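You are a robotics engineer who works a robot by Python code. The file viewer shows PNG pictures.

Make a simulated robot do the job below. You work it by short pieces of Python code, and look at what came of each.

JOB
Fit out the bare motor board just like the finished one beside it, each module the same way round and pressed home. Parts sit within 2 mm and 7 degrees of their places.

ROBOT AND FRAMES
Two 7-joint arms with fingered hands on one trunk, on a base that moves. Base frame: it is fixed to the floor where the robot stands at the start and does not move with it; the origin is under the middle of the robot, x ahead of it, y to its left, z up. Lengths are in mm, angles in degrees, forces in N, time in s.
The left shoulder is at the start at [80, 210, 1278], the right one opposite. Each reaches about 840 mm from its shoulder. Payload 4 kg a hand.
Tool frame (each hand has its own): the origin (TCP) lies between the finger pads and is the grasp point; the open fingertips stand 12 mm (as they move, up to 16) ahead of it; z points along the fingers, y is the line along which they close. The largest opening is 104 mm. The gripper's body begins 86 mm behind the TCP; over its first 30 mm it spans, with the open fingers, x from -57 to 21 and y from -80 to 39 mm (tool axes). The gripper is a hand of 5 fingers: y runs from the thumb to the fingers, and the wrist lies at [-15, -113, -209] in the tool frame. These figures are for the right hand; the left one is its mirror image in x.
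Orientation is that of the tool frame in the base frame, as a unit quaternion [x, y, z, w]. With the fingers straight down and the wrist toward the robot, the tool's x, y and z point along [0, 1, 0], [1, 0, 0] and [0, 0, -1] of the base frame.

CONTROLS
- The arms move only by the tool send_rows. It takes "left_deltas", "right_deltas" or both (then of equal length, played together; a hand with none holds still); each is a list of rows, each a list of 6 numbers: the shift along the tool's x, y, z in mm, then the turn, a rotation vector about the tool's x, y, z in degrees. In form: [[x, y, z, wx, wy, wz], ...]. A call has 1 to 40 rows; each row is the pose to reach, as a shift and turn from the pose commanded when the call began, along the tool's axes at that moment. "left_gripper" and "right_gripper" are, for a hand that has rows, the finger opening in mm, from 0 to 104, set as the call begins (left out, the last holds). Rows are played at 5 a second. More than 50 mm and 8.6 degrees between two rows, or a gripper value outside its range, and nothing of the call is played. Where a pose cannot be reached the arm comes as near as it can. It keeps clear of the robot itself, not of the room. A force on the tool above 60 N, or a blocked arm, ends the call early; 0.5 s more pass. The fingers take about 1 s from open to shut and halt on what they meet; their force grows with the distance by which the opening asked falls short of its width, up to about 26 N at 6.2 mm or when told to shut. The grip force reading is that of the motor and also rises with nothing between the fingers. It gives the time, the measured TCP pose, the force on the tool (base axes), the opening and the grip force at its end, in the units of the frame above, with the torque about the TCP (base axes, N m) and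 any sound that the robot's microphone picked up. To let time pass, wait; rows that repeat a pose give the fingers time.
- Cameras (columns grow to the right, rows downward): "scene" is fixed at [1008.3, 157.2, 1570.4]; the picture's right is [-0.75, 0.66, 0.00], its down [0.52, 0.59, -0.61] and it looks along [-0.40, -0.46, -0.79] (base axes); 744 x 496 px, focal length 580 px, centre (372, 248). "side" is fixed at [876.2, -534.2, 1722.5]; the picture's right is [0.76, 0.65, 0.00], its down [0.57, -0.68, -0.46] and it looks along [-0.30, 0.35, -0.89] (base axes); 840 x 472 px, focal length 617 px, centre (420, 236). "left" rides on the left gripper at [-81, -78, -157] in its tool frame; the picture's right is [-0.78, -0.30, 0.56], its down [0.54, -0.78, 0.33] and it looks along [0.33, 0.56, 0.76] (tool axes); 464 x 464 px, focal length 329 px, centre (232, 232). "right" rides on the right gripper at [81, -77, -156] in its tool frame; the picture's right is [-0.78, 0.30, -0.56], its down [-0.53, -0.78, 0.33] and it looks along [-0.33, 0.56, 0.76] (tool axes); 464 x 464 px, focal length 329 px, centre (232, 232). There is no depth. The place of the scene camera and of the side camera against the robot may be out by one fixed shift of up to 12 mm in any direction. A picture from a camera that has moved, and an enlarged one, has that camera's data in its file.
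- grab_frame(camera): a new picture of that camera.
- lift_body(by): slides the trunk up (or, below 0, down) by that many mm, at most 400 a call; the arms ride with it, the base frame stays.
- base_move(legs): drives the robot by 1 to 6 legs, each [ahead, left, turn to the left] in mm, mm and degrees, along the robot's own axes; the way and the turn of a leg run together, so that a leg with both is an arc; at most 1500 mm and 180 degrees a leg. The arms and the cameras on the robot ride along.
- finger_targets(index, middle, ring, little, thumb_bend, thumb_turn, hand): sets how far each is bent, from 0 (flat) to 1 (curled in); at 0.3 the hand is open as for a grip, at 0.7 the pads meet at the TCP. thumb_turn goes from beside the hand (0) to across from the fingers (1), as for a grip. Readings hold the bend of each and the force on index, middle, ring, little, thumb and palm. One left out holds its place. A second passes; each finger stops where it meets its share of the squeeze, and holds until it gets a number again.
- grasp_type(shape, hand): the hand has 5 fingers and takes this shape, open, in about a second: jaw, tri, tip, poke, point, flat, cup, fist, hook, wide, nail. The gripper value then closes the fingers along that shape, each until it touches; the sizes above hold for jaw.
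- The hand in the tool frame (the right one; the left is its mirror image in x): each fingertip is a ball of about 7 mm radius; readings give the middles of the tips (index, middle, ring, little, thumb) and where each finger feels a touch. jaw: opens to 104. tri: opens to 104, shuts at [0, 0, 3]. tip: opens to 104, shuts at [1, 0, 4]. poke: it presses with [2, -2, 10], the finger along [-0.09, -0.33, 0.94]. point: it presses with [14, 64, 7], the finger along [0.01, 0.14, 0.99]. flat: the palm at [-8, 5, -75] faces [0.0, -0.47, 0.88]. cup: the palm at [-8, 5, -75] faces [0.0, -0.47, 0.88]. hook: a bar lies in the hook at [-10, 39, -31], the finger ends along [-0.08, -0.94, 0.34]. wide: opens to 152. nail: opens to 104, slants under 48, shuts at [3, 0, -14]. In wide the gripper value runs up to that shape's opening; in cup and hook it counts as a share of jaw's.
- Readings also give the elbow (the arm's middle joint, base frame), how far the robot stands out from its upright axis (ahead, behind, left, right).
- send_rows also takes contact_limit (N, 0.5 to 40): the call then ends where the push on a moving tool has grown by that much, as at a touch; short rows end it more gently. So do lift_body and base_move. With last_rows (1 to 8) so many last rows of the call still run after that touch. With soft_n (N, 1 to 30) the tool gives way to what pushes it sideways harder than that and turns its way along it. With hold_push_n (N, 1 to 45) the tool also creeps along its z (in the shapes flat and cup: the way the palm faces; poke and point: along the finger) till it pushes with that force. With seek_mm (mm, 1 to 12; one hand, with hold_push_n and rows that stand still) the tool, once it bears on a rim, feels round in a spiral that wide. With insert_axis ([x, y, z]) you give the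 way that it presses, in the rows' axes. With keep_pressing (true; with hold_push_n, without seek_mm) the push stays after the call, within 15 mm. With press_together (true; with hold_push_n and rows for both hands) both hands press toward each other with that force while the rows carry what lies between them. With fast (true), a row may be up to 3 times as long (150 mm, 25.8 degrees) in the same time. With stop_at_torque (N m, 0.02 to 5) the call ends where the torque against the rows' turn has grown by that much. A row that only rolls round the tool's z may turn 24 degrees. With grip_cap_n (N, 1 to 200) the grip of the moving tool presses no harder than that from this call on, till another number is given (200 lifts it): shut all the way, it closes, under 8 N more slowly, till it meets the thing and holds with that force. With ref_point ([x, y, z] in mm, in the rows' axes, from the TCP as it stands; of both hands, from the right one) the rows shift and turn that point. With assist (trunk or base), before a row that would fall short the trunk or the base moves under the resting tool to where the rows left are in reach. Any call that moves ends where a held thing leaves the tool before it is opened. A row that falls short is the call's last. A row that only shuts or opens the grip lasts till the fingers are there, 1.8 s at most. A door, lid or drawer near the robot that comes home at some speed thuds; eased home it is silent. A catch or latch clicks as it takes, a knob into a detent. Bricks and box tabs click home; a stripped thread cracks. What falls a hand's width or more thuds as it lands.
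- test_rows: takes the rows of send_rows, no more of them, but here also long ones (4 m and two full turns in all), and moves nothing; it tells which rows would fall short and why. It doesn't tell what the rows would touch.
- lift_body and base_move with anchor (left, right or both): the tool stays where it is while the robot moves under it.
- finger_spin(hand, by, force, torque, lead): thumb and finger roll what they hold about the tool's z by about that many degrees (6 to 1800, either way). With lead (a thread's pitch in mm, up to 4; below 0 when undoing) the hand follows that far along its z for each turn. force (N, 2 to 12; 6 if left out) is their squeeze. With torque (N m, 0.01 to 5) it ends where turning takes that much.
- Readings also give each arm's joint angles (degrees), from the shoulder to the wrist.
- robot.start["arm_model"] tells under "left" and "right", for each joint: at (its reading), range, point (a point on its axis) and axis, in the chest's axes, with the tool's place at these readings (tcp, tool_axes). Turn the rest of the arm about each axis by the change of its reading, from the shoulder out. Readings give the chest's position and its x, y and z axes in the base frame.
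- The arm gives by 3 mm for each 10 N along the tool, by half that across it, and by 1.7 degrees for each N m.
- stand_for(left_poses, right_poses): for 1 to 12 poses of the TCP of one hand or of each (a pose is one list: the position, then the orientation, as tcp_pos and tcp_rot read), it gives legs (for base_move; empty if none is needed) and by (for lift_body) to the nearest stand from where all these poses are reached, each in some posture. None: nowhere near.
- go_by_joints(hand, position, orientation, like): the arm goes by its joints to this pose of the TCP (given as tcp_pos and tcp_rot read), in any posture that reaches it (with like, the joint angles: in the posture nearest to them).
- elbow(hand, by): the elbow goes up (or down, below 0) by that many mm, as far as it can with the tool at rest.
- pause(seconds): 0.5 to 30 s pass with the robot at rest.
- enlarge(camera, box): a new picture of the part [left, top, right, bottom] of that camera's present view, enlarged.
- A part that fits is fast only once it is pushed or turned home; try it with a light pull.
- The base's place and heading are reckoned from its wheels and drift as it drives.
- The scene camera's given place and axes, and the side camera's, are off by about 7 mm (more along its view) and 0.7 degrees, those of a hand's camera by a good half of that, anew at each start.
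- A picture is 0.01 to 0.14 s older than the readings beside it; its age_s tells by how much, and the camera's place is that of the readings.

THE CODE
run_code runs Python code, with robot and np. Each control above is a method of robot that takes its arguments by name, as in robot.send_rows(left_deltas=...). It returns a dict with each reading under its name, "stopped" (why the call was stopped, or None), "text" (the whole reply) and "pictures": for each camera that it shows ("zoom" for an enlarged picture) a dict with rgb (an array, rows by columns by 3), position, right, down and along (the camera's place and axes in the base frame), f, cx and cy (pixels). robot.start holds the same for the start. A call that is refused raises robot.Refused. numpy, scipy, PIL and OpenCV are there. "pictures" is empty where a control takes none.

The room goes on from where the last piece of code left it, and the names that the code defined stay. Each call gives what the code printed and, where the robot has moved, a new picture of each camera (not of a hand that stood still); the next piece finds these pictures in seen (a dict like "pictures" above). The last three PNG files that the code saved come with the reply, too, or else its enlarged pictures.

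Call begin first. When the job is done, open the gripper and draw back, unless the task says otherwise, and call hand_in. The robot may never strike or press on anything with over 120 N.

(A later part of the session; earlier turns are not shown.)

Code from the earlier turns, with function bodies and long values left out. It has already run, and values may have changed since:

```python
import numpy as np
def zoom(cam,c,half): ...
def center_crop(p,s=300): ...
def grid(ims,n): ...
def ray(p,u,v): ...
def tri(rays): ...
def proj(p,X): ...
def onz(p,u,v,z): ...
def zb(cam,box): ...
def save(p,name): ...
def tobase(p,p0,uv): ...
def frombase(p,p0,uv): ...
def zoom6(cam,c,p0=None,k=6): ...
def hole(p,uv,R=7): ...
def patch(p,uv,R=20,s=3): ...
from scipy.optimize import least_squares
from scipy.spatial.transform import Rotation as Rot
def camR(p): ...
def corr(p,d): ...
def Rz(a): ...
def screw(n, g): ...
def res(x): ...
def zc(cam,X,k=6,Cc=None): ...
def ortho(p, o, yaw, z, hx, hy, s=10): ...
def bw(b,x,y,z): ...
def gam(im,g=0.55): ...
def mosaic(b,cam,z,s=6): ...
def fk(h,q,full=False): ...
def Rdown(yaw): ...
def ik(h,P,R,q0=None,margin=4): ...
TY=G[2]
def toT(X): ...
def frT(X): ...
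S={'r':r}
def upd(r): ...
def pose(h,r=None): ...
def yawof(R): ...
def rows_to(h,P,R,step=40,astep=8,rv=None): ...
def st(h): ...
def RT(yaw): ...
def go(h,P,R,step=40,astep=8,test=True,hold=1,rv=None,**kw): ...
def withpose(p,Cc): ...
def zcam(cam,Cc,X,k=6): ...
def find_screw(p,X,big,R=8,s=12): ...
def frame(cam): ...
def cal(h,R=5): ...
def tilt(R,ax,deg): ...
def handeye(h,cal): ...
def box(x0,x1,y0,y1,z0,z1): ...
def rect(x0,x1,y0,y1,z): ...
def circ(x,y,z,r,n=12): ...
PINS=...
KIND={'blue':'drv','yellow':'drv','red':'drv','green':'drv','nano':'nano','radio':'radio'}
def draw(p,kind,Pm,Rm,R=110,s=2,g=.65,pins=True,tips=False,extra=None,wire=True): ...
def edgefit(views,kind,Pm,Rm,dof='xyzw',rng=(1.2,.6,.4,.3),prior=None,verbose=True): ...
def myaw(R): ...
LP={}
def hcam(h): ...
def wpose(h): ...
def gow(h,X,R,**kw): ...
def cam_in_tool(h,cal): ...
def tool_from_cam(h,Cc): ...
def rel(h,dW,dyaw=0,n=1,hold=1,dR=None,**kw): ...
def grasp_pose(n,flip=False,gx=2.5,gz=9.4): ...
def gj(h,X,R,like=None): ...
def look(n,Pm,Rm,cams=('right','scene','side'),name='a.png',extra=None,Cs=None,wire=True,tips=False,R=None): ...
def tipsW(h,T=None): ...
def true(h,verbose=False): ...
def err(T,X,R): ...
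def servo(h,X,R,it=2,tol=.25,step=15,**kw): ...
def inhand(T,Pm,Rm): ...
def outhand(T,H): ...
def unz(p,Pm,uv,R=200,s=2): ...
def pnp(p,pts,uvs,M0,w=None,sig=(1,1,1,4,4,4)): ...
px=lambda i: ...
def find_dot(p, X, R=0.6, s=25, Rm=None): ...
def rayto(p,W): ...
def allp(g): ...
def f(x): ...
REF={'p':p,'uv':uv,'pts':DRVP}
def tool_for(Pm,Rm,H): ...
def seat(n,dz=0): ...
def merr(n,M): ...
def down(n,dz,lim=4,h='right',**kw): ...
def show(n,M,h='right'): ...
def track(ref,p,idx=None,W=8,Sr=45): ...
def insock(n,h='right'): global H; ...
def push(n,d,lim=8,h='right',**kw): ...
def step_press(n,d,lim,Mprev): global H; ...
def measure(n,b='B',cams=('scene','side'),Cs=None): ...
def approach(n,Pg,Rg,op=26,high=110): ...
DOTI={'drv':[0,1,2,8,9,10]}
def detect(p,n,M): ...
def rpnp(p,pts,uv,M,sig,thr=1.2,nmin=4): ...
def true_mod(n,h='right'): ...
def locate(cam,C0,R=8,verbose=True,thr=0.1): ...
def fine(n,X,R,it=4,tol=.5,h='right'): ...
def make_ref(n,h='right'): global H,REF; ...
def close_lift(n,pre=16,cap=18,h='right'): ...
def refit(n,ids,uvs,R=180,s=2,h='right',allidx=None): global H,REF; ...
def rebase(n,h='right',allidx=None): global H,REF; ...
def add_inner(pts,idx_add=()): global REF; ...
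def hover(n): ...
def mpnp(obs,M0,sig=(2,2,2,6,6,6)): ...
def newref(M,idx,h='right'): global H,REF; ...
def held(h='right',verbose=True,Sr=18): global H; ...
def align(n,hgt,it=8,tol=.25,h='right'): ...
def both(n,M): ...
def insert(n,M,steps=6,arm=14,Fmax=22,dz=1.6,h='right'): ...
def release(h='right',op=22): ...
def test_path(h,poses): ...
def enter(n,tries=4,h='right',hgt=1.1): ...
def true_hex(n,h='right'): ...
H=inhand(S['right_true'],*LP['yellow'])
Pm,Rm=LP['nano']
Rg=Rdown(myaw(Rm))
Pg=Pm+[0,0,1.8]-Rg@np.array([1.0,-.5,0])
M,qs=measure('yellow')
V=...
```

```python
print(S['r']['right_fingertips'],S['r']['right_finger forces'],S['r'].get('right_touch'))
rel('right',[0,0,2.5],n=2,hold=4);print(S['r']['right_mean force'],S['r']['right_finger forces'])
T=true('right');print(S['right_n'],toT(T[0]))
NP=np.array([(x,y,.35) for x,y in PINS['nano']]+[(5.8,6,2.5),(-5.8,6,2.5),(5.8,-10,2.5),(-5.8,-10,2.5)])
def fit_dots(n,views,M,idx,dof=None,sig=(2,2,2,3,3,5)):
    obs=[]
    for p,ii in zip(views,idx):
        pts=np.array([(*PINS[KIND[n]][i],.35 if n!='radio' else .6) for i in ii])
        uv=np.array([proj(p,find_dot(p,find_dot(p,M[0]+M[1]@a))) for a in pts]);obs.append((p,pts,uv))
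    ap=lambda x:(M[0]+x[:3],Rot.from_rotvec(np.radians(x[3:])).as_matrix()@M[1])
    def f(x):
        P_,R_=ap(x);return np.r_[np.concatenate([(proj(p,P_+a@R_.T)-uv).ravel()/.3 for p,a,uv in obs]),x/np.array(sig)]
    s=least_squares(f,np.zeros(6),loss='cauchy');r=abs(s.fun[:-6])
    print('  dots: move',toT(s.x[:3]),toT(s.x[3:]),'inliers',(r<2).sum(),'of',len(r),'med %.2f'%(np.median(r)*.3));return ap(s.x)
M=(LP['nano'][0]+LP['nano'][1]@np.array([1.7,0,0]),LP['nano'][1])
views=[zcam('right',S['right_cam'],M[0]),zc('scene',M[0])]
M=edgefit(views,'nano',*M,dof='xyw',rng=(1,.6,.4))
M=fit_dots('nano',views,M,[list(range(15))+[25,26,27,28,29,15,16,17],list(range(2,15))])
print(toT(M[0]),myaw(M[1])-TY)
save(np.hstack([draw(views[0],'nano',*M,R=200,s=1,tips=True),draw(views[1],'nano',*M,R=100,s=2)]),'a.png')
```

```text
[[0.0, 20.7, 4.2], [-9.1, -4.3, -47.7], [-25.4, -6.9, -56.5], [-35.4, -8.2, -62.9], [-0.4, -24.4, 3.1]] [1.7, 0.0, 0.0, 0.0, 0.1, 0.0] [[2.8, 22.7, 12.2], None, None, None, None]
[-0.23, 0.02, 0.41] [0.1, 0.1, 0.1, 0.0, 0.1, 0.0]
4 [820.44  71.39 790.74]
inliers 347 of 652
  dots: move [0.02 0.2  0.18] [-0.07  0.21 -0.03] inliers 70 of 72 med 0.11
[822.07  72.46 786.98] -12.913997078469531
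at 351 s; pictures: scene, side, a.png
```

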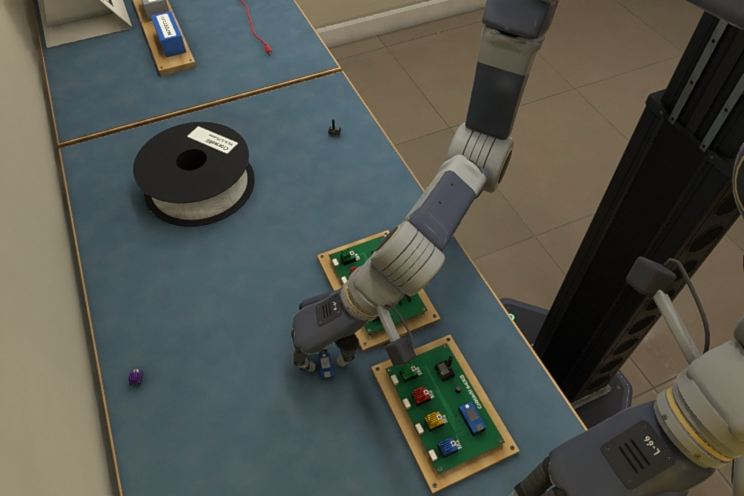

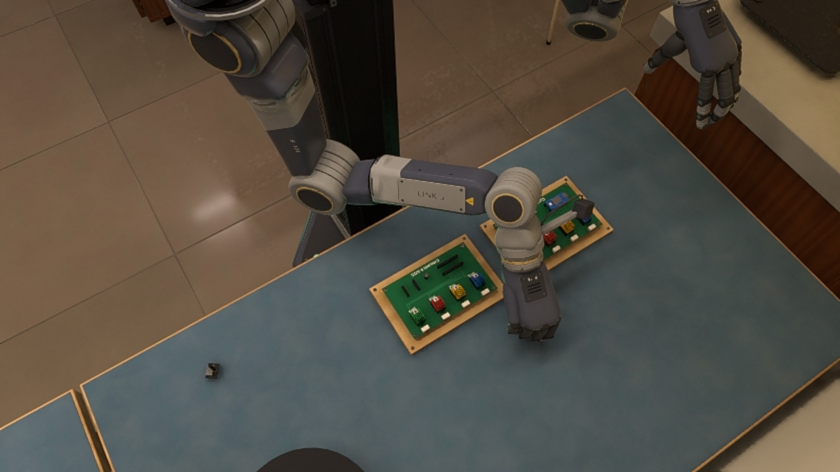

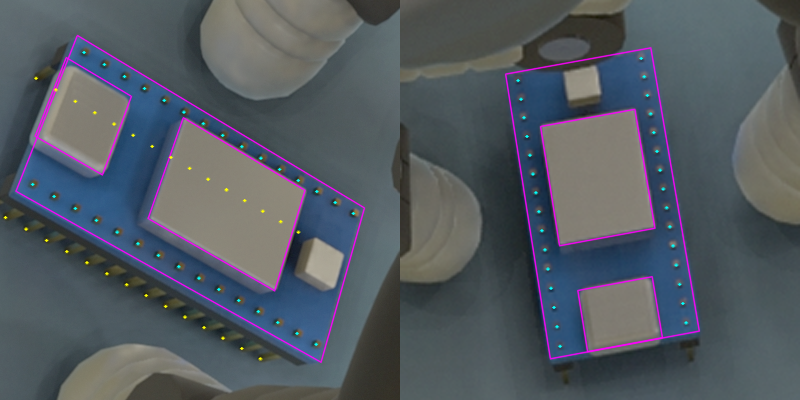

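```python
LP['nano']=(np.array([M[0][0],M[0][1],786.9]),Rz(myaw(M[1])))
Pm,Rm=LP['nano'];Rg=Rdown(myaw(Rm));Pg=Pm+[0,0,2.9]-Rg@np.array([1.0,-.7,0])
T=fine('nano',Pg+[0,0,.8],Rg,it=2)
r=rel('right',[0,0,0],hold=4,right_gripper=23);print(r['right_fingertips'],r['right_finger forces'])
T=fine('nano',Pg,Rg,it=2);print(S['r']['right_finger forces'],S['r']['right_mean force'])
views=[zcam('right',S['right_cam'],Pm),zc('scene',Pm)]
M=fit_dots('nano',views,LP['nano'],[list(range(9,15))+[25,26,27,28,29,15,16,17],list(range(2,15))])
ex=tipsW('right',S['right_true']);print([M[1].T@(e-M[0]) for e in ex])
save(np.hstack([draw(views[0],'nano',*M,R=200,s=1,tips=True,extra=ex),draw(views[1],'nano',*M,R=100,s=2,extra=ex)]),'a.png')
```

```text
by module: shift [ 0.05 -0.09 -0.14] [ 0.12  0.05 -0.02] 10 0.12
  err [ 2.14 -0.16 -0.29] [-0.1  -0.13  1.17] 4
  by module: shift [ 0.07 -0.13 -0.18] [ 0.02  0.03 -0.02] 10 0.12
  err [-0.56 -0.16  0.08] [-0.02 -0.15  0.17] 4
  by module: shift [ 0.06 -0.1  -0.14] [ 0.06  0.02 -0.01] 10 0.10
  err [-0.   -0.48 -0.25] [-0.02 -0.17  0.16] 4
[[-0.2, 19.1, 3.9], [-8.8, -4.6, -47.4], [-25.4, -7.4, -55.2], [-37.6, -8.9, -62.0], [-0.7, -19.2, 2.8]] [0.1, 0.0, 0.0, 0.1, 0.0, 0.0]
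  by module: shift [ 0.71 -0.2  -0.01] [0.06 0.08 0.04] 10 0.09
  err [ 0.6  -0.56 -0.96] [-0.01 -0.16  0.16] 4
  by module: shift [ 0.72 -0.21 -0.09] [0.13 0.06 0.04] 10 0.12
  err [ 0.58  0.49 -0.48] [-0.03 -0.17  0.17] 4
  by module: shift [ 0.74 -0.22 -0.09] [0.13 0.06 0.03] 10 0.12
  err [-0.24 -0.52 -0.34] [-0.05 -0.13  0.17] 4
[1.0, 0.1, 0.1, 0.0, 0.0, 0.0] [-0.67, -0.02, 1.12]
  dots: move [ 0.49 -0.81 -1.32] [-0.79  0.26 -0.1 ] inliers 49 of 54 med 0.14
[array([17.86,  0.71,  0.96]), array([-19.04,  -0.46,   1.78])]
at 357 s; pictures: scene, right, side, a.png
```

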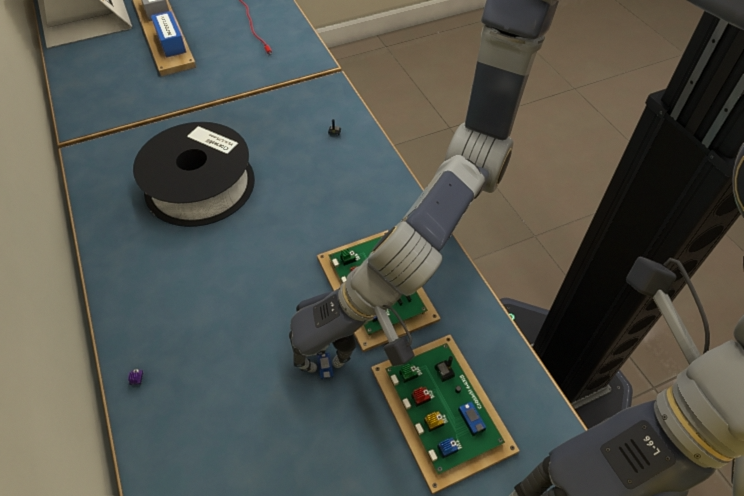

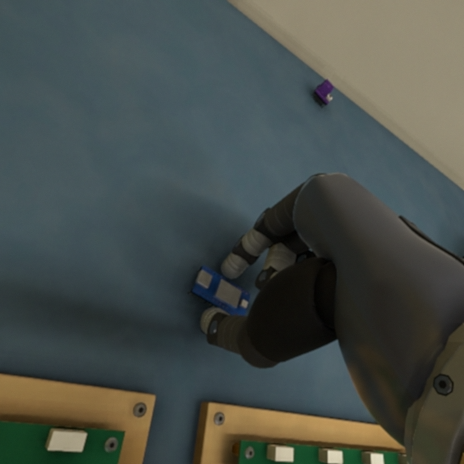

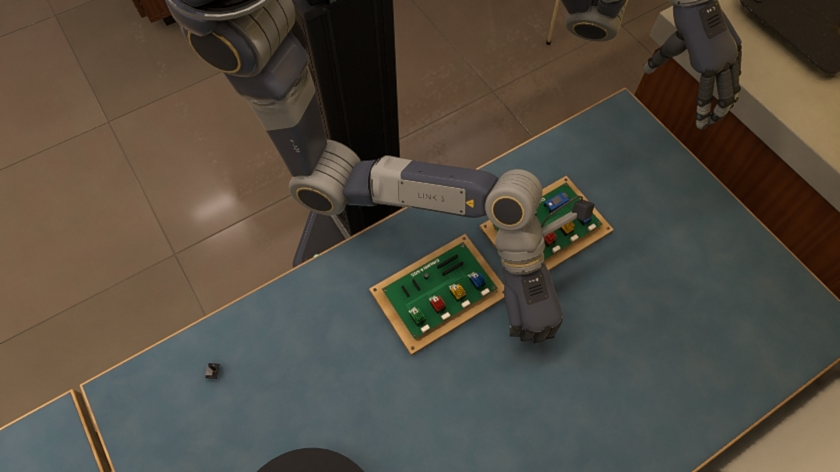

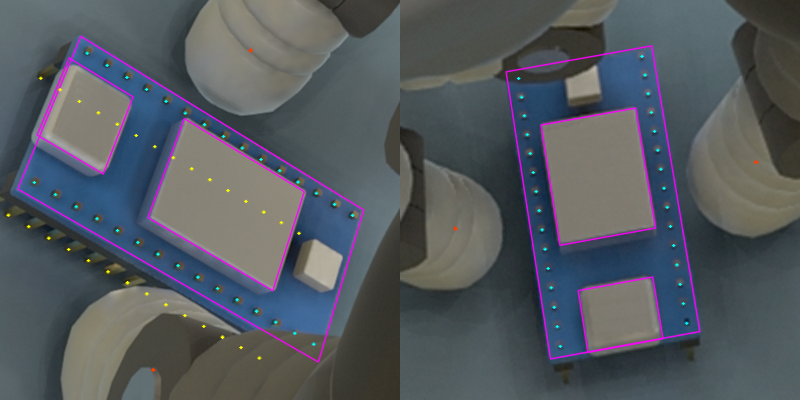

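```python
r=rel('right',[0,0,0],hold=7,right_gripper=0,grip_cap_n=6);print(r['right_finger forces'],r.get('right_touch'),r['right_fingertips'],r['right_mean force'])
r=rel('right',[0,0,0],hold=4,right_gripper=0,grip_cap_n=12);print(r['right_finger forces'],r.get('right_touch'),r['right_fingertips'],r['right_mean force'])
T=true('right');print(S['right_n'],toT(T[0]))
views=[zcam('right',S['right_cam'],Pm),zc('scene',Pm)]
save(np.hstack([draw(views[0],'nano',*LP['nano'],R=220,s=1,tips=True,wire=False),draw(views[1],'nano',*LP['nano'],R=110,s=2,wire=False),draw(views[0],'nano',*LP['nano'],R=220,s=1,tips=True)]),'a.png')
```

```text
[7.0, 0.1, 0.0, 0.1, 6.7, 0.0] [[1.1, 9.3, 5.1], None, None, None, [-0.3, -10.1, 3.4]] [[-0.3, 14.3, 3.8], [-9.7, -3.0, -57.6], [-24.9, -6.6, -64.6], [-35.7, -7.2, -70.1], [-0.2, -15.0, 3.6]] [0.38, 0.21, 1.42]
[13.8, 0.0, 0.0, 0.1, 11.7, 0.0] [[2.0, 10.2, 6.0], None, None, None, [1.2, -9.4, 2.8]] [[0.9, 14.4, 5.0], [-9.7, -3.0, -57.6], [-24.9, -4.2, -64.6], [-36.8, -5.3, -69.9], [0.8, -14.4, 2.8]] [-0.6, -0.57, 1.45]
4 [823.44  71.05 790.33]
at 360 s; pictures: scene, right, side, a.png
```

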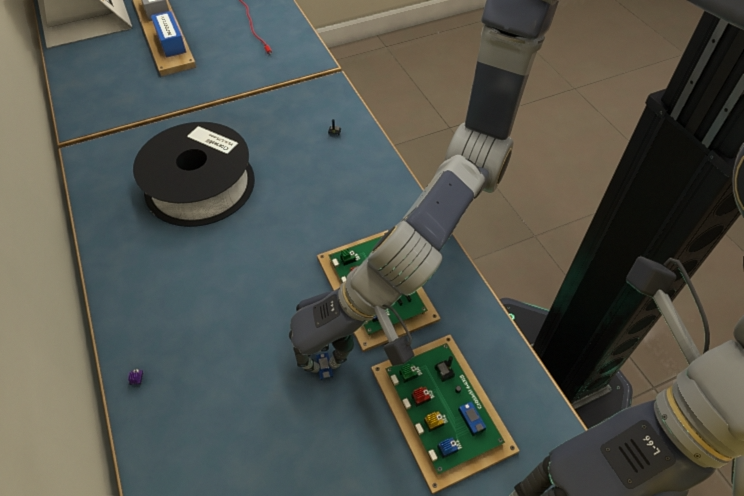

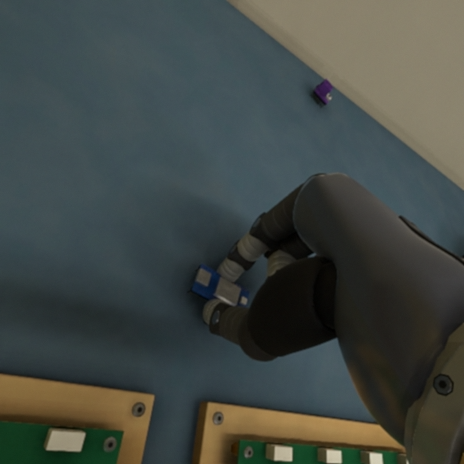

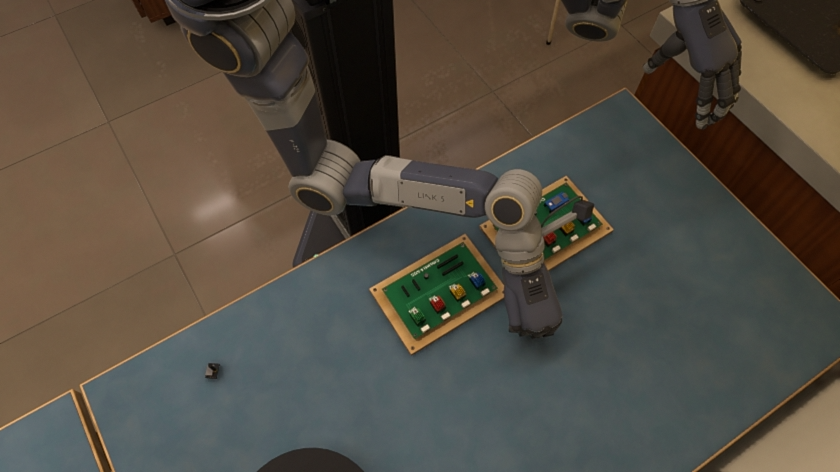

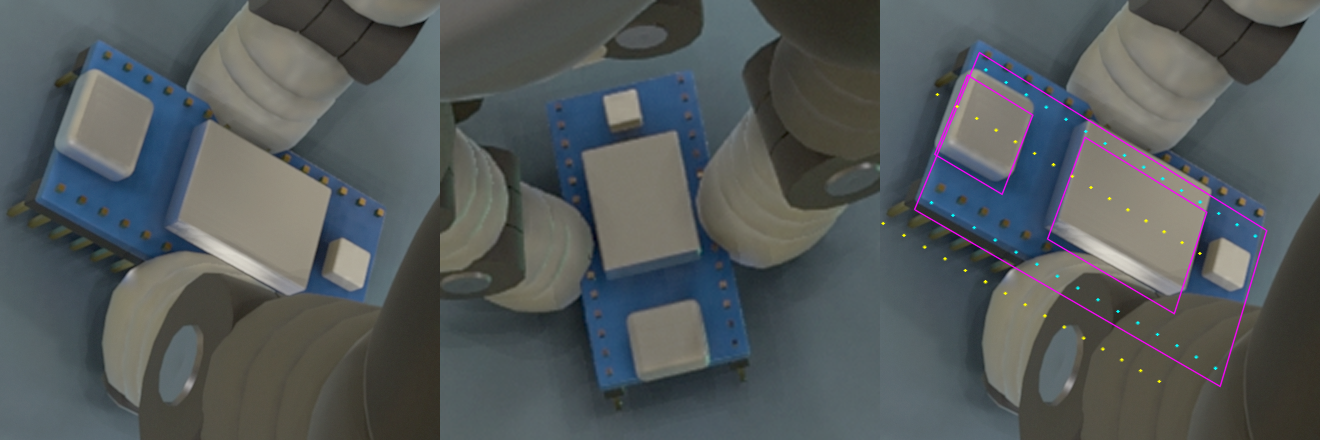

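```python
r=rel('right',[0,0,7],n=5,hold=4);print(r['right_finger forces'],r.get('right_touch'),r['right_mean force'])
T=true('right');print(S['right_n'],toT(T[0]))
M=(T[0]+T[1]@np.array([1,0,3.]),LP['nano'][1])
views=[zcam('right',S['right_cam'],M[0]),zc('scene',M[0])]
save(np.hstack([draw(views[0],'nano',*M,R=220,s=2,wire=False,g=.55)[:800,:800],draw(views[1],'nano',*M,R=100,s=4,wire=False,g=.55)[:,100:700]]),'a.png')
```

```text
[11.7, 0.1, 0.1, 0.0, 11.6, 0.0] [[1.1, 9.3, 4.8], None, None, None, [1.1, -7.9, 2.0]] [0.14, 0.02, -0.02]
4 [823.71  71.74 797.23]
at 362 s; pictures: scene, right, side, a.png
```

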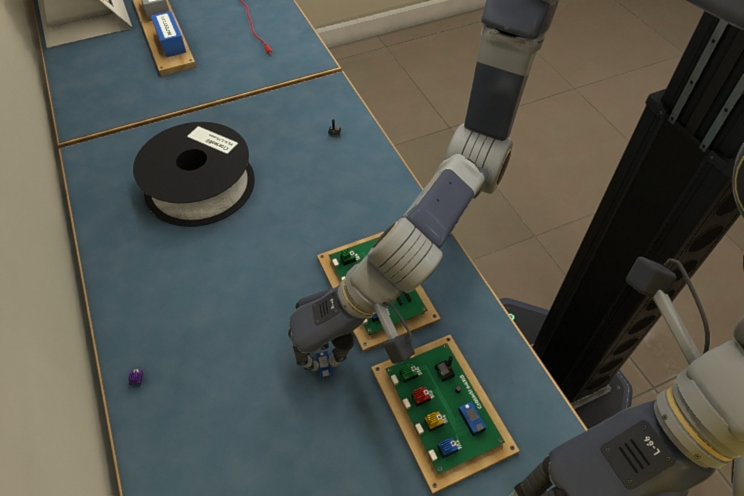

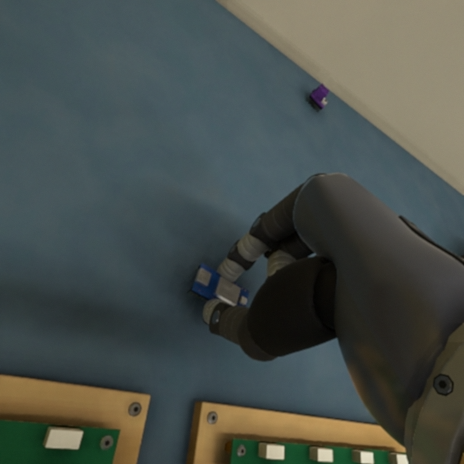

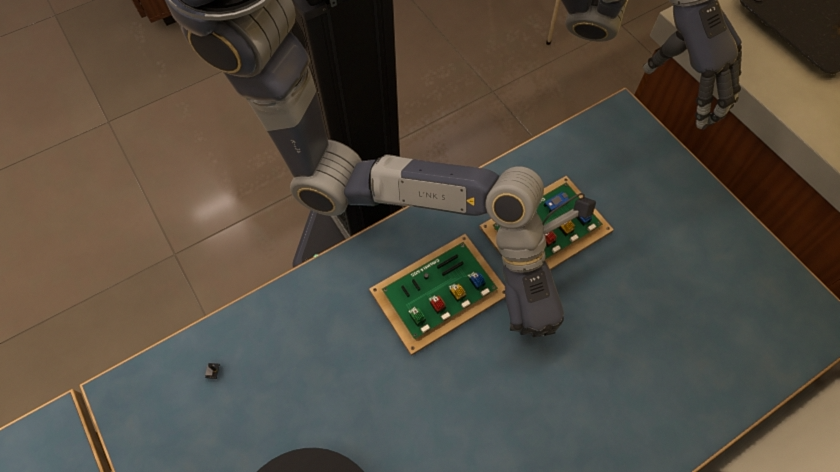

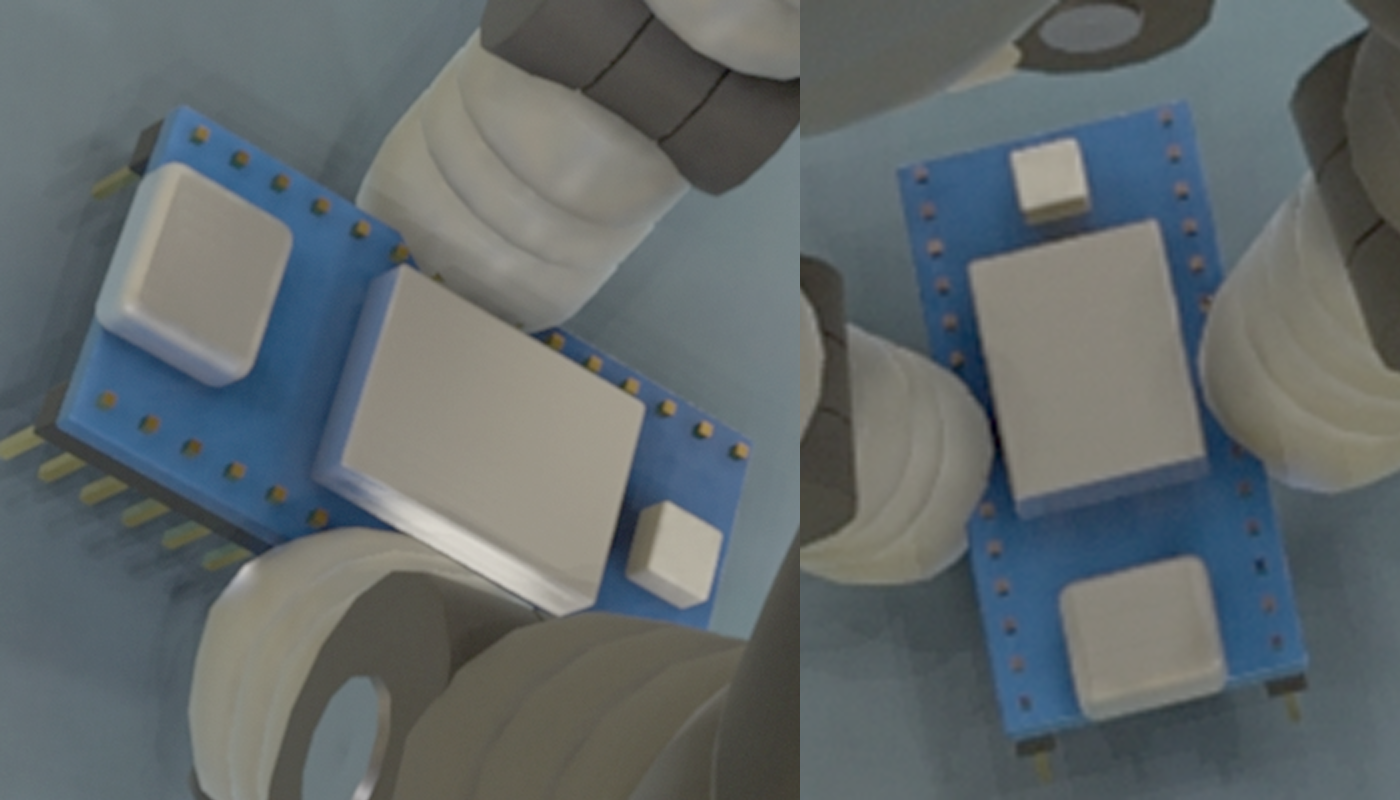

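```python
o1=(views[0],NP[[29,15,14,9]],unz(views[0],M[0],[(200,134),(739,451),(107,400),(318,517)],220,2))
o2=(views[1],NP[[15,29,0,14]],unz(views[1],M[0],[(221,175),(325,704),(466,117),(576,641)],100,4))
M1=mpnp([o1,o2],M,sig=(3,3,3,10,10,10))
NR=[14,13,12,11,10,29,28,27,26,25,15,16,17,18];NS=[0,1,2,3,4,10,11,12,13,14,15,16,17,18,19,25,26,27,28,29]
M1=fit_dots('nano',views,M1,[NR,NS])
R0N=np.array([[0,1,0],[1,0,0],[0,0,-1.]]);S['R0']=R0N
S['p']=views[0];REF['pts']=NP;newref(M1,NR+[30,31,32]);REF['anchor']=30
print(H[0],np.degrees(Rot.from_matrix(H[1]@R0N.T).as_rotvec()))
rel('right',[0,0,50],n=4,hold=2);M=held();print(H[0],np.degrees(Rot.from_matrix(H[1]@R0N.T).as_rotvec()),S['r']['right_touch'])
save(draw(S['p'],'nano',*M,R=220,s=2,tips=True,g=.55),'a.png')
```

```text
mpnp [ 0.52  0.36 -0.01] [1.17 2.41 1.91] res [[-0.01 -0.11 -0.01  0.21  0.15 -0.23  0.34 -0.01]
 [ 0.25 -0.23  0.08 -0.16 -0.07 -0.43  0.17  0.45]]
  dots: move [-0.02 -0.04 -0.09] [-0.13  0.28  0.  ] inliers 65 of 68 med 0.14
[1.43 0.42 3.1 ] [ 2.7   0.44 -2.07]
  in-hand change [-0.22  0.36  0.01] [-0.34 -0.53 -3.5 ] n 13 rms 0.10
[1.72 0.12 3.09] [2.09 0.31 1.43] [[1.3, 8.9, 5.3], None, None, None, [2.1, -9.3, 2.5]]
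at 363 s; pictures: scene, right, side, a.png
```

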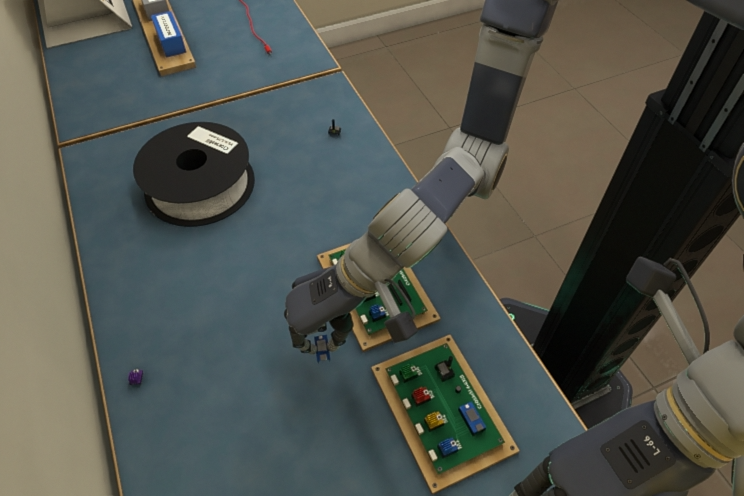

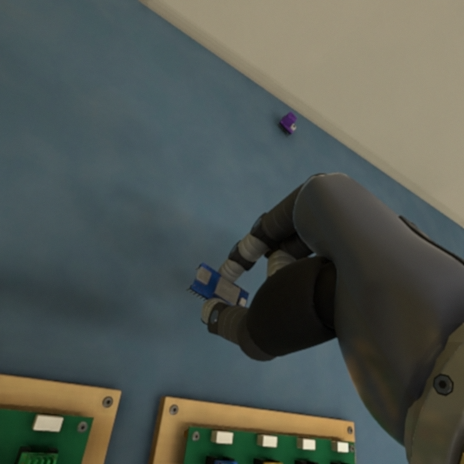

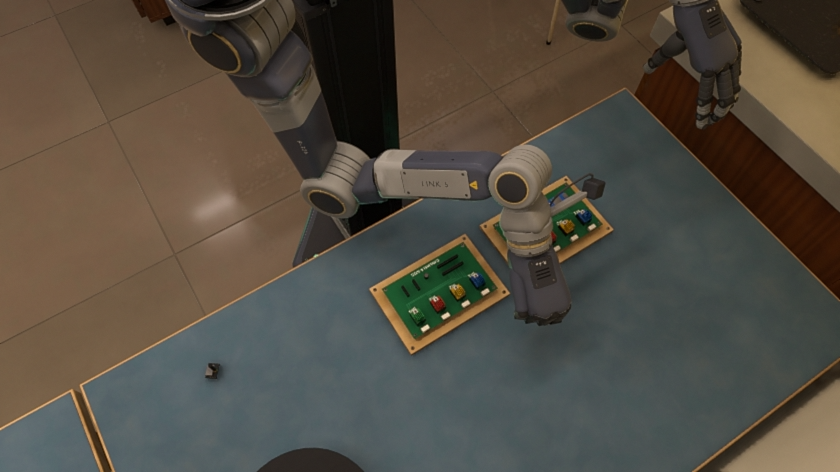

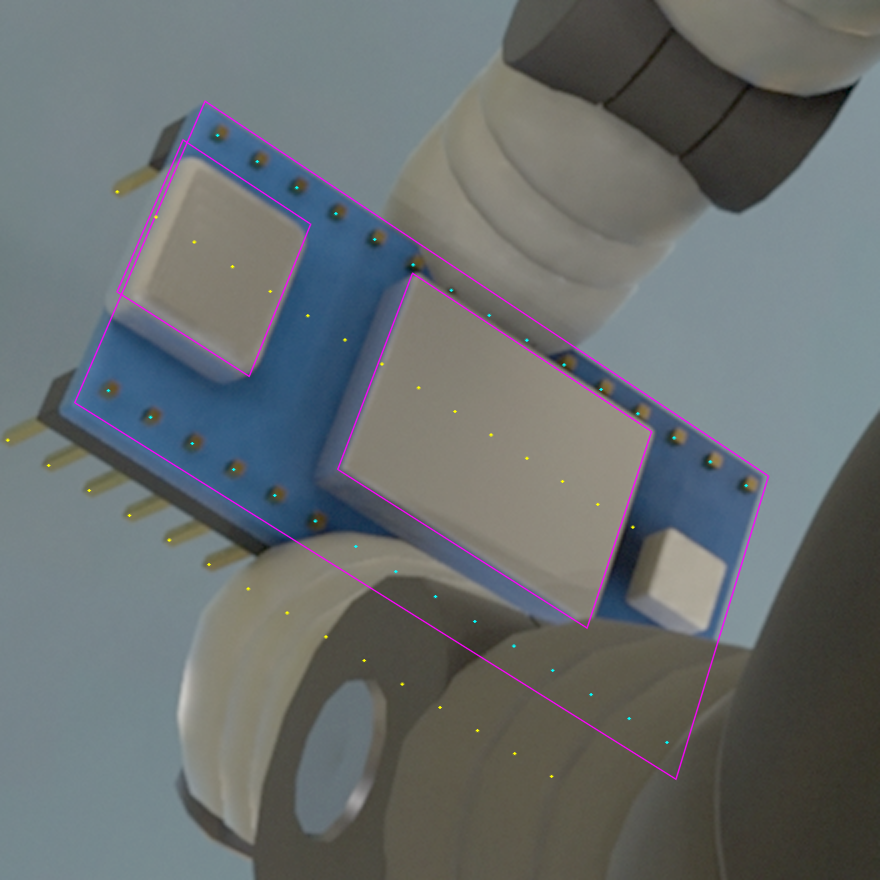

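```python
rel('right',[0,0,28],n=1)
X,R=tool_for(*seat('nano',62),H);gow('right',X,R);st('right')
M=held();X,R=tool_for(*seat('nano',24),H);servo('right',X,R,it=1)
M=held();X,R=tool_for(*seat('nano',13),H);servo('right',X,R,it=1);st('right')
M=held();print(merr('nano',M))
views=[S['p'],zc('scene',M[0])]
M1=fit_dots('nano',views,M,[NR,NS]);print(merr('nano',M1))
save(np.hstack([draw(views[0],'nano',*M1,R=220,s=2,tips=True,g=.55)[:800,:800],draw(views[1],'nano',*M1,R=100,s=4,tips=True,g=.55)[:,100:700]]),'a.png')
```

```text
right T [674.7   10.97 876.3 ] yaw 1.5 z [  4.05  -0.19 -99.92] F [-0.5, 0.5, 0.3] w 12.2 12.6 q [-36.7, -9.8, -8.9, 128.8, -27.7, -88.6, 36.8] elb [ 370.46 -185.78  917.2 ] chest z 1209.6
  in-hand change [-0.22 -0.16 -0.03] [-0.01  0.2   0.97] n 16 rms 0.20
  err T [ -1.4  -0.2 -36.1] [-0.19 -0.03 -1.04] screws 10
  err T [-0.43  0.56  0.45] [ 0.09  0.1  -0.08] screws 10
  in-hand change [0.01 0.04 0.01] [ 0.02 -0.24 -0.13] n 16 rms 0.13
  err T [ -0.42   0.53 -10.56] [0.07 0.34 0.05] screws 10
  err T [0.74 0.29 0.13] [-0.08 -0.19  0.01] screws 10
right T [671.69   8.88 828.7 ] yaw 0.5 z [  3.25  -0.64 -99.95] F [0.5, 0.1, -0.2] w 12.2 11.9 q [-36.4, -15.1, -8.9, 122.5, -28.9, -78.7, 42.3] elb [ 351.31 -198.24  925.2 ] chest z 1207.5
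  in-hand change [ 0.02 -0.02  0.  ] [-0.09  0.12  0.03] n 16 rms 0.14
(array([-0.79, -0.31,  6.92]), array([-0.01,  0.32,  0.02]))
  dots: move [-0.04  0.03  0.06] [-0.16 -0.05 -0.05] inliers 56 of 68 med 0.12
(array([-0.82, -0.31,  6.99]), array([-0.16,  0.27, -0.04]))
at 368 s; pictures: scene, right, side, a.png
```

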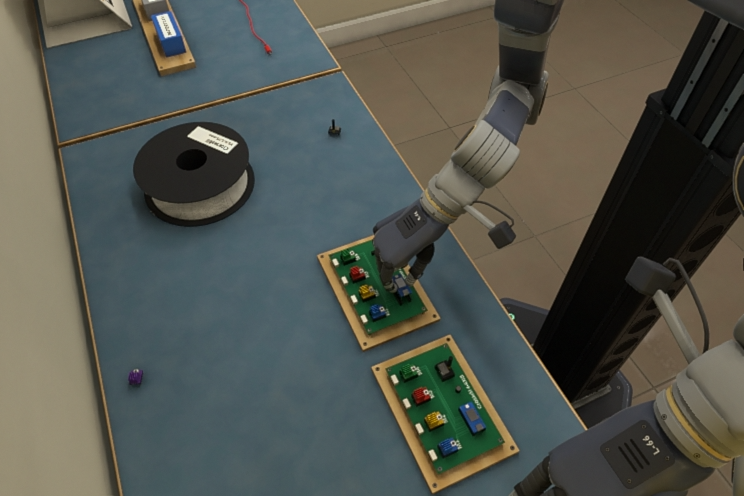

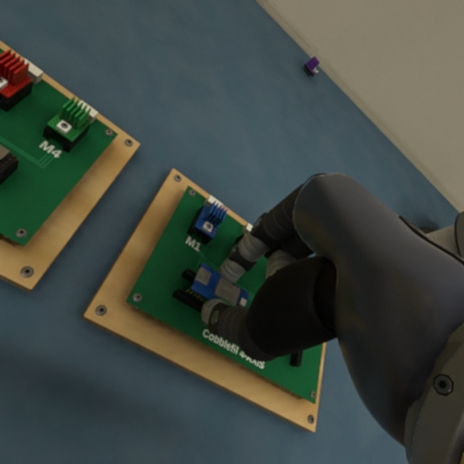

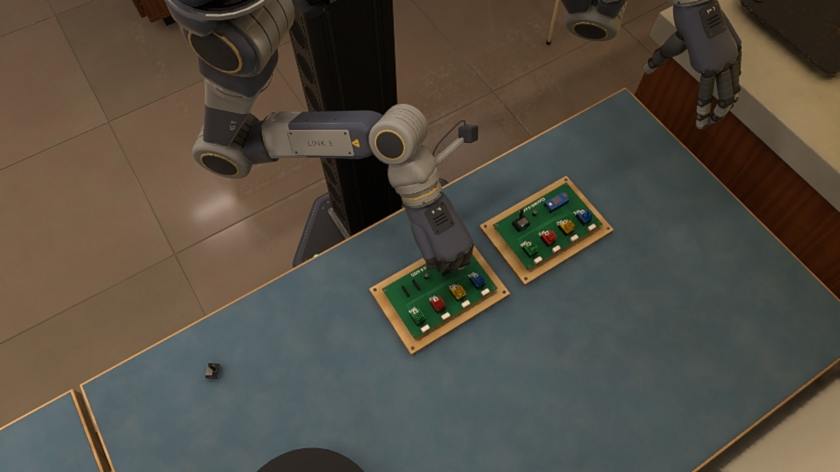

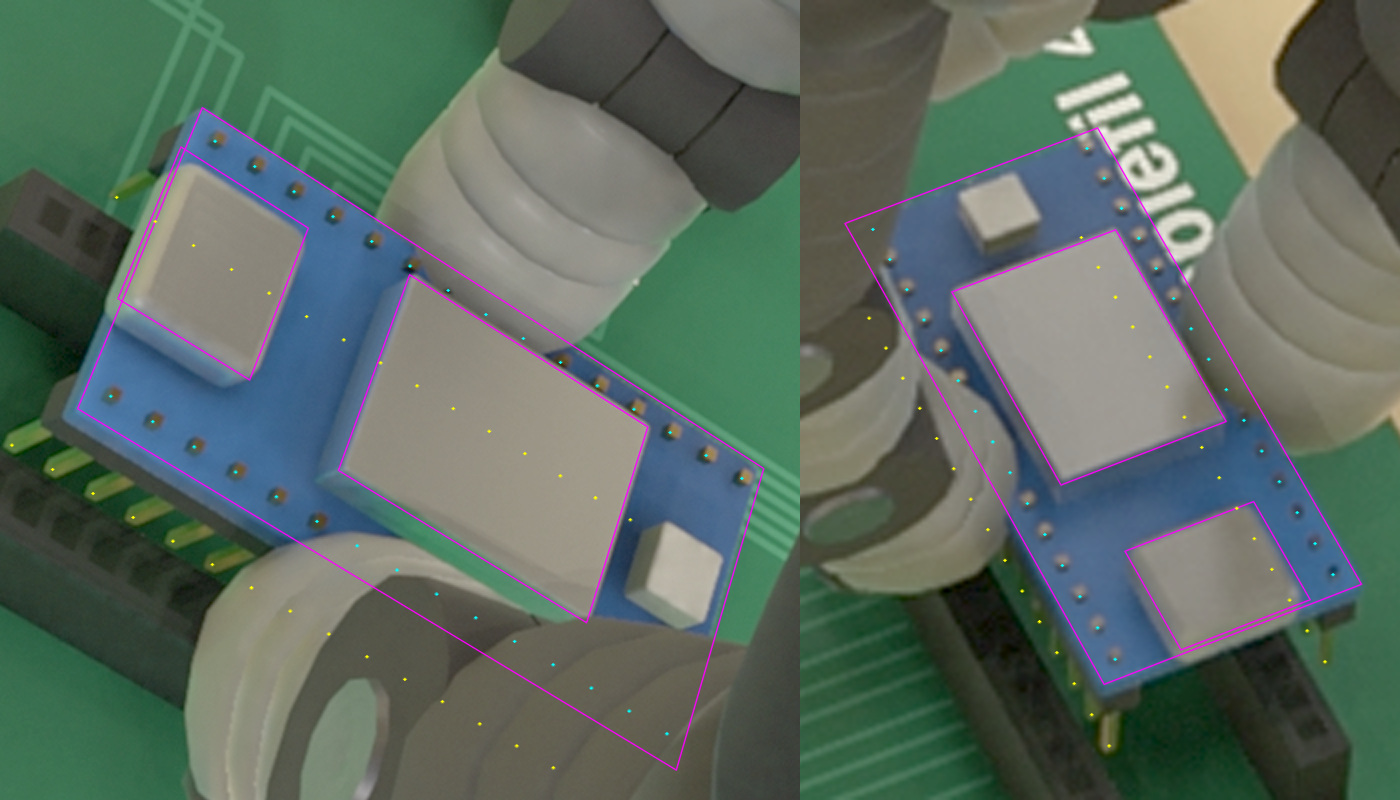

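```python
def enter(n,tries=4,h='right',hgt=1.1,wy=1.8,wy2=2.2):
    for k in range(tries):
        M=align(n,hgt,tol=.3);d,w=merr(n,M)
        if not S['ok']: return M,False
        if np.linalg.norm(d[:2])>.45 or abs(w).max()>wy: continue
        M=down(n,d[2]+1.3);d,w=merr(n,M)
        if np.linalg.norm(d[:2])<.55 and abs(w[2])<wy2 and abs(w).max()<3.5 and S['ok']: return M,True
        rel(h,[0,0,2.6],n=2,hold=3)
    return M,False
M=align('nano',2.6,it=1)
M,ok=enter('nano',wy=1.0,wy2=1.4);print(ok)
views=[S['p'],zc('scene',M[0])]
M1=fit_dots('nano',views,M,[NR,NS]);print(merr('nano',M1))
def shown(M1,wire=False): save(np.hstack([draw(views[0],'nano',*M1,R=230,s=2,wire=wire,g=.55)[:800,:820],draw(views[1],'nano',*M1,R=100,s=4,wire=wire,g=.55)[:,100:700]]),'a.png')
shown(M1)
```

```text
tips [-0.78 -0.31  6.92] rot [-0.01  0.27  0.02] | H [ 1.57 -0.07  3.11] [2.13 0.25 0.56]
  tips [0.66 0.47 3.48] rot [-0.1   0.39  0.89] | H [ 1.35 -0.02  3.1 ] [ 2.24  0.17 -0.31]
  tips [0.66 0.48 3.48] rot [-0.08  0.39  0.87] | H [ 1.36 -0.03  3.1 ] [ 2.24  0.19 -0.29]
  tips [-0.06  0.11  1.71] rot [ 0.09 -0.16 -0.15] | H [ 1.35 -0.02  3.1 ] [ 2.22  0.19 -0.31]
  tips [-0.18  0.21  1.62] rot [ 0.05 -0.12 -0.14] | H [ 1.35 -0.02  3.1 ] [ 2.24  0.16 -0.3 ]
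  in-hand change [ 0.76 -0.57  0.14] [ 3.98 -2.67 -0.18] n 15 rms 0.40
tips [ 0.6  -0.27 -0.4 ] rot [ 4.04 -2.81 -0.33] F [0.85 0.33 0.92] [12.8, 0.1, 0.0, 0.0, 11.4, 0.1] []
  tips [ 0.98 -1.31  1.99] rot [ 0.63 -2.91 -0.26] | H [0.89 0.74 3.02] [-0.57  0.76 -0.18]
  tips [-0.12  0.97  1.  ] rot [-0.11 -0.2   0.27] | H [0.88 0.74 3.01] [-0.69  0.83 -0.21]
  tips [-0.13 -0.3   0.64] rot [-0.15 -0.12  0.26] | H [0.87 0.75 3.02] [-0.6   0.79 -0.19]
  tips [-0.02  0.73  1.19] rot [-0.16 -0.16  0.27] | H [0.87 0.74 3.01] [-0.65  0.78 -0.2 ]
  tips [-0.02  0.71  1.18] rot [-0.19 -0.12  0.24] | H [0.87 0.75 3.01] [-0.6   0.76 -0.18]
  tips [-0.26 -0.47  1.14] rot [-0.17 -0.09  0.26] | H [0.87 0.76 3.02] [-0.58  0.77 -0.19]
  tips [-0.22 -0.47  1.14] rot [-0.16 -0.12  0.26] | H [0.87 0.75 3.02] [-0.61  0.78 -0.19]
  tips [0.38 0.14 1.25] rot [-0.18 -0.12  0.24] | H [0.87 0.75 3.01] [-0.61  0.76 -0.18]
  tips [0.05 0.23 0.77] rot [-0.17 -0.15  0.26] | H [0.87 0.75 3.01] [-0.63  0.77 -0.19]
  in-hand change [ 0.38 -0.44 -0.07] [ 1.35 -0.36 -0.1 ] n 10 rms 0.29
tips [ 0.77 -0.07 -0.8 ] rot [ 1.18 -0.52  0.17] F [1.24 0.15 0.78] [12.5, 0.0, 0.0, 0.1, 11.9, 0.1] []
  tips [ 0.51 -0.53  1.69] rot [-0.26 -1.13  0.31] | H [0.61 0.99 2.96] [-1.61  0.68 -0.22]
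  tips [ 0.1  -0.36  1.76] rot [ 0.06 -0.06 -0.23] | H [0.6  1.   2.97] [-1.52  0.65 -0.2 ]
  tips [-0.44 -0.36  0.33] rot [-0.06  0.14 -0.27] | H [0.51 1.01 3.09] [-1.31  0.52 -0.17]
  tips [0.49 0.38 1.06] rot [ 0.09 -0.01 -0.22] | H [0.6  1.02 2.98] [-1.46  0.68 -0.22]
  tips [0.43 0.34 1.04] rot [ 0.13 -0.24 -0.2 ] | H [0.57 1.01 3.01] [-1.69  0.73 -0.23]
  tips [0.43 0.35 1.04] rot [ 0.14 -0.23 -0.2 ] | H [0.57 1.01 3.01] [-1.68  0.73 -0.23]
  tips [-0.42 -0.43  0.64] rot [ 0.11 -0.08 -0.2 ] | H [0.61 1.   2.96] [-1.55  0.7  -0.22]
  tips [0.62 0.09 1.08] rot [ 0.04  0.01 -0.23] | H [0.6  1.01 2.96] [-1.46  0.64 -0.2 ]
  tips [-0.26 -0.66  0.84] rot [ 0.11 -0.1  -0.2 ] | H [0.6  1.   2.96] [-1.56  0.69 -0.23]
  tips [-0.25 -0.68  0.81] rot [ 0.1  -0.13 -0.2 ] | H [0.59 1.01 2.99] [-1.58  0.69 -0.23]
  tips [-0.21  0.32  1.35] rot [ 0.07 -0.06 -0.23] | H [0.6  1.01 2.97] [-1.51  0.66 -0.21]
  tips [-0.52  0.39  0.7 ] rot [ 0.1  -0.06 -0.22] | H [0.6  1.   2.96] [-1.53  0.69 -0.21]
  tips [ 0.45 -0.21  0.8 ] rot [ 0.09 -0.07 -0.22] | H [0.6  1.   2.96] [-1.54  0.69 -0.21]
  tips [-0.02 -0.1   1.34] rot [ 0.09 -0.06 -0.22] | H [0.6  1.   2.96] [-1.54  0.69 -0.21]
  in-hand change [ 0.32 -0.16 -0.1 ] [ 0.67 -0.71 -0.21] n 10 rms 0.34
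tips [ 0.83 -0.26 -0.37] rot [ 0.77 -0.82 -0.44] F [1.15 0.35 0.24] [13.1, 0.0, 0.1, 0.0, 11.1, 0.0] []
False
  dots: move [-0.04  0.04  0.08] [-0.33  0.36 -0.09] inliers 29 of 68 med 0.99
(array([ 0.72, -0.28, -0.29]), array([ 0.45, -0.47, -0.52]))
at 406 s; pictures: scene, right, side, a.png
```

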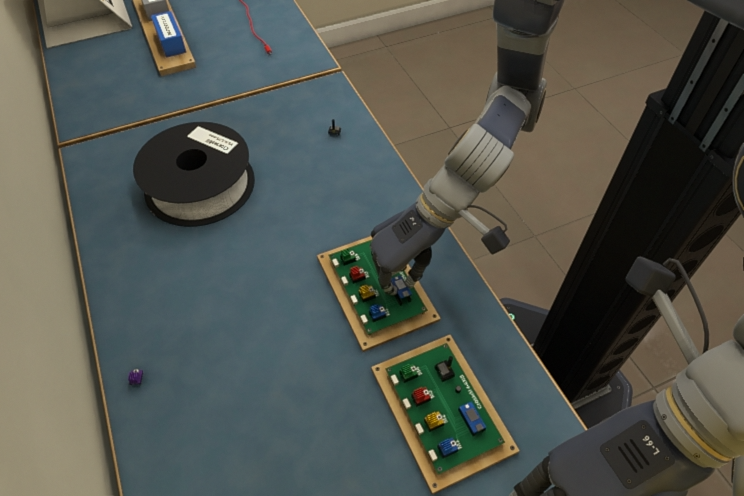

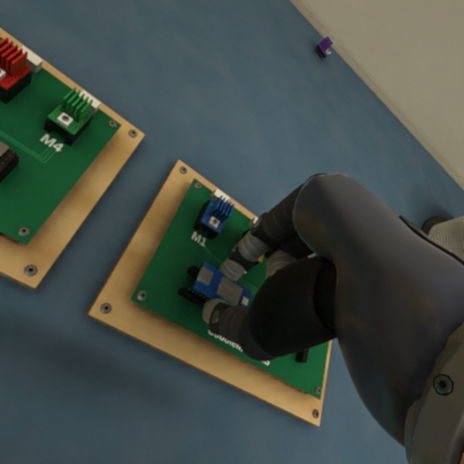

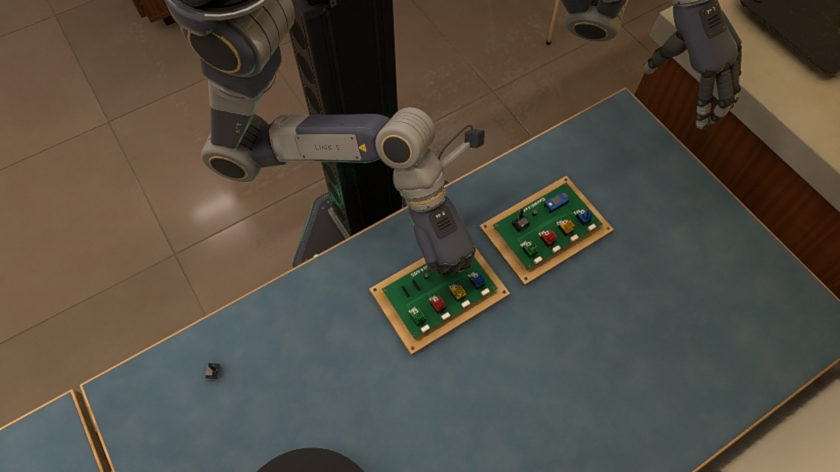

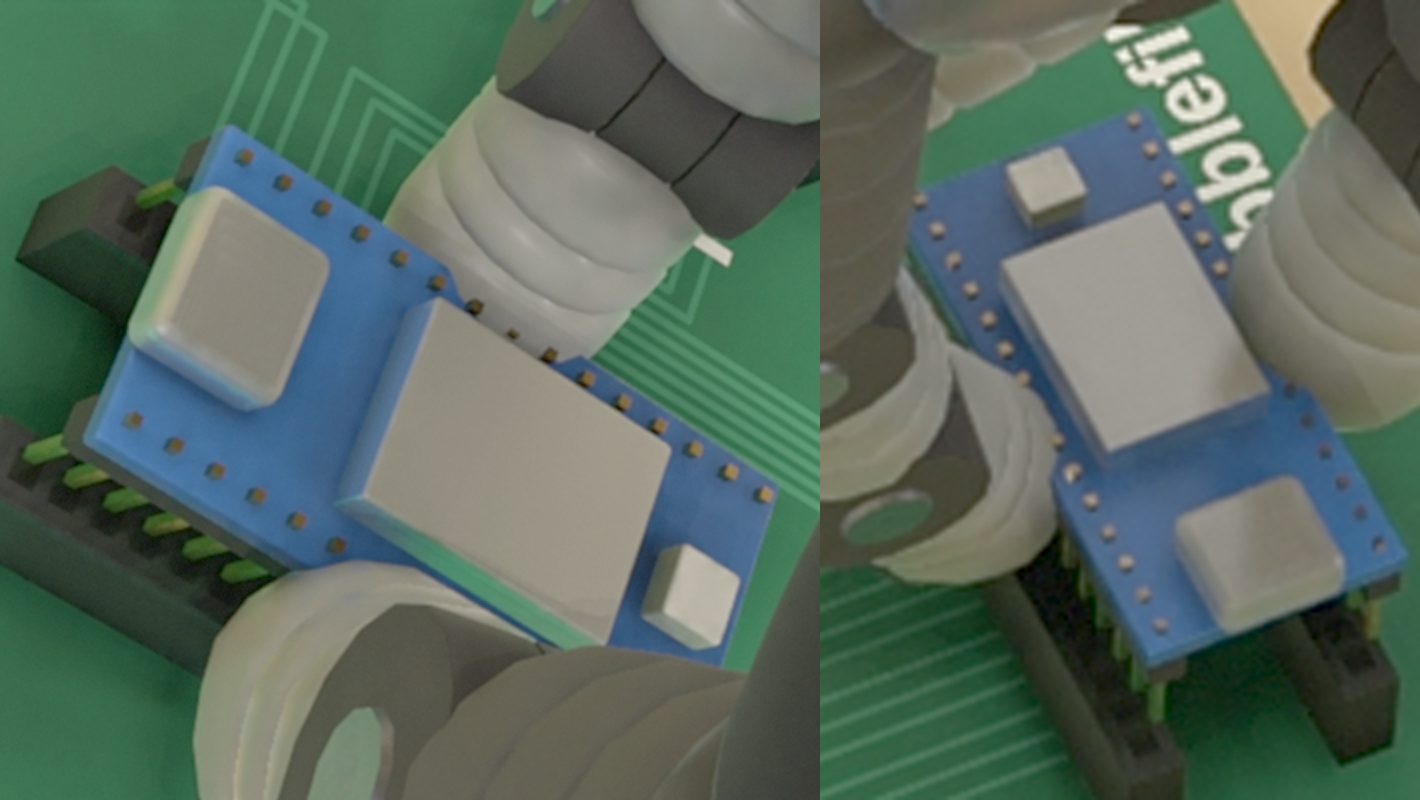

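```python
def stereo(n,M,idx,h='right',cams=('scene',),fresh=True):
    global views
    T=true(h);views=[zcam(h,S[h+'_cam'],M[0])]+[zc(c,M[0]) for c in cams];S['p']=views[0]
    return fit_dots(n,views,M,idx)
M=held();print(merr('nano',M))
ray_=M[0]-S['right_cam']['position'];ray_/=np.linalg.norm(ray_)
views=[S['p'],zc('scene',M[0])]
NS2=[0,1,2,3,4,10,11,12,13,14,16,17,18,19,25,26,27,28,29]
for s_ in [0,-.6,-1.2,-1.8]:
    M1=fit_dots('nano',views,(M[0]+ray_*s_,M[1]),[NR,NS2]);print(s_,merr('nano',M1),inhand(S['right_true'],*M1)[0])
shown(M,True)
```

```text
in-hand change [-0.18  0.01 -0.03] [-0.84  0.76  0.09] n 10 rms 0.30
(array([ 0.2 , -0.65,  1.6 ]), array([-0.07, -0.02, -0.33]))
  dots: move [ 0.22 -0.21 -0.46] [-0.34  0.02 -0.11] inliers 33 of 66 med 0.59
0 (array([ 0.41, -0.92,  1.13]), array([-0.41,  0.  , -0.44])) [0.25 1.38 3.55]
  dots: move [-0.54  0.59  1.16] [0.64 0.27 0.09] inliers 61 of 66 med 0.09
-0.6 (array([-0.63,  0.3 ,  3.26]), array([ 0.57,  0.25, -0.24])) [1.27 0.32 1.45]
  dots: move [-0.31  0.34  0.68] [0.62 0.29 0.08] inliers 63 of 66 med 0.09
-1.2 (array([-0.63,  0.29,  3.26]), array([ 0.55,  0.27, -0.25])) [1.27 0.32 1.44]
  dots: move [-0.08  0.09  0.18] [0.62 0.29 0.08] inliers 63 of 66 med 0.10
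-1.8 (array([-0.63,  0.29,  3.26]), array([ 0.55,  0.27, -0.25])) [1.27 0.32 1.44]
at 406 s; pictures: a.png
```

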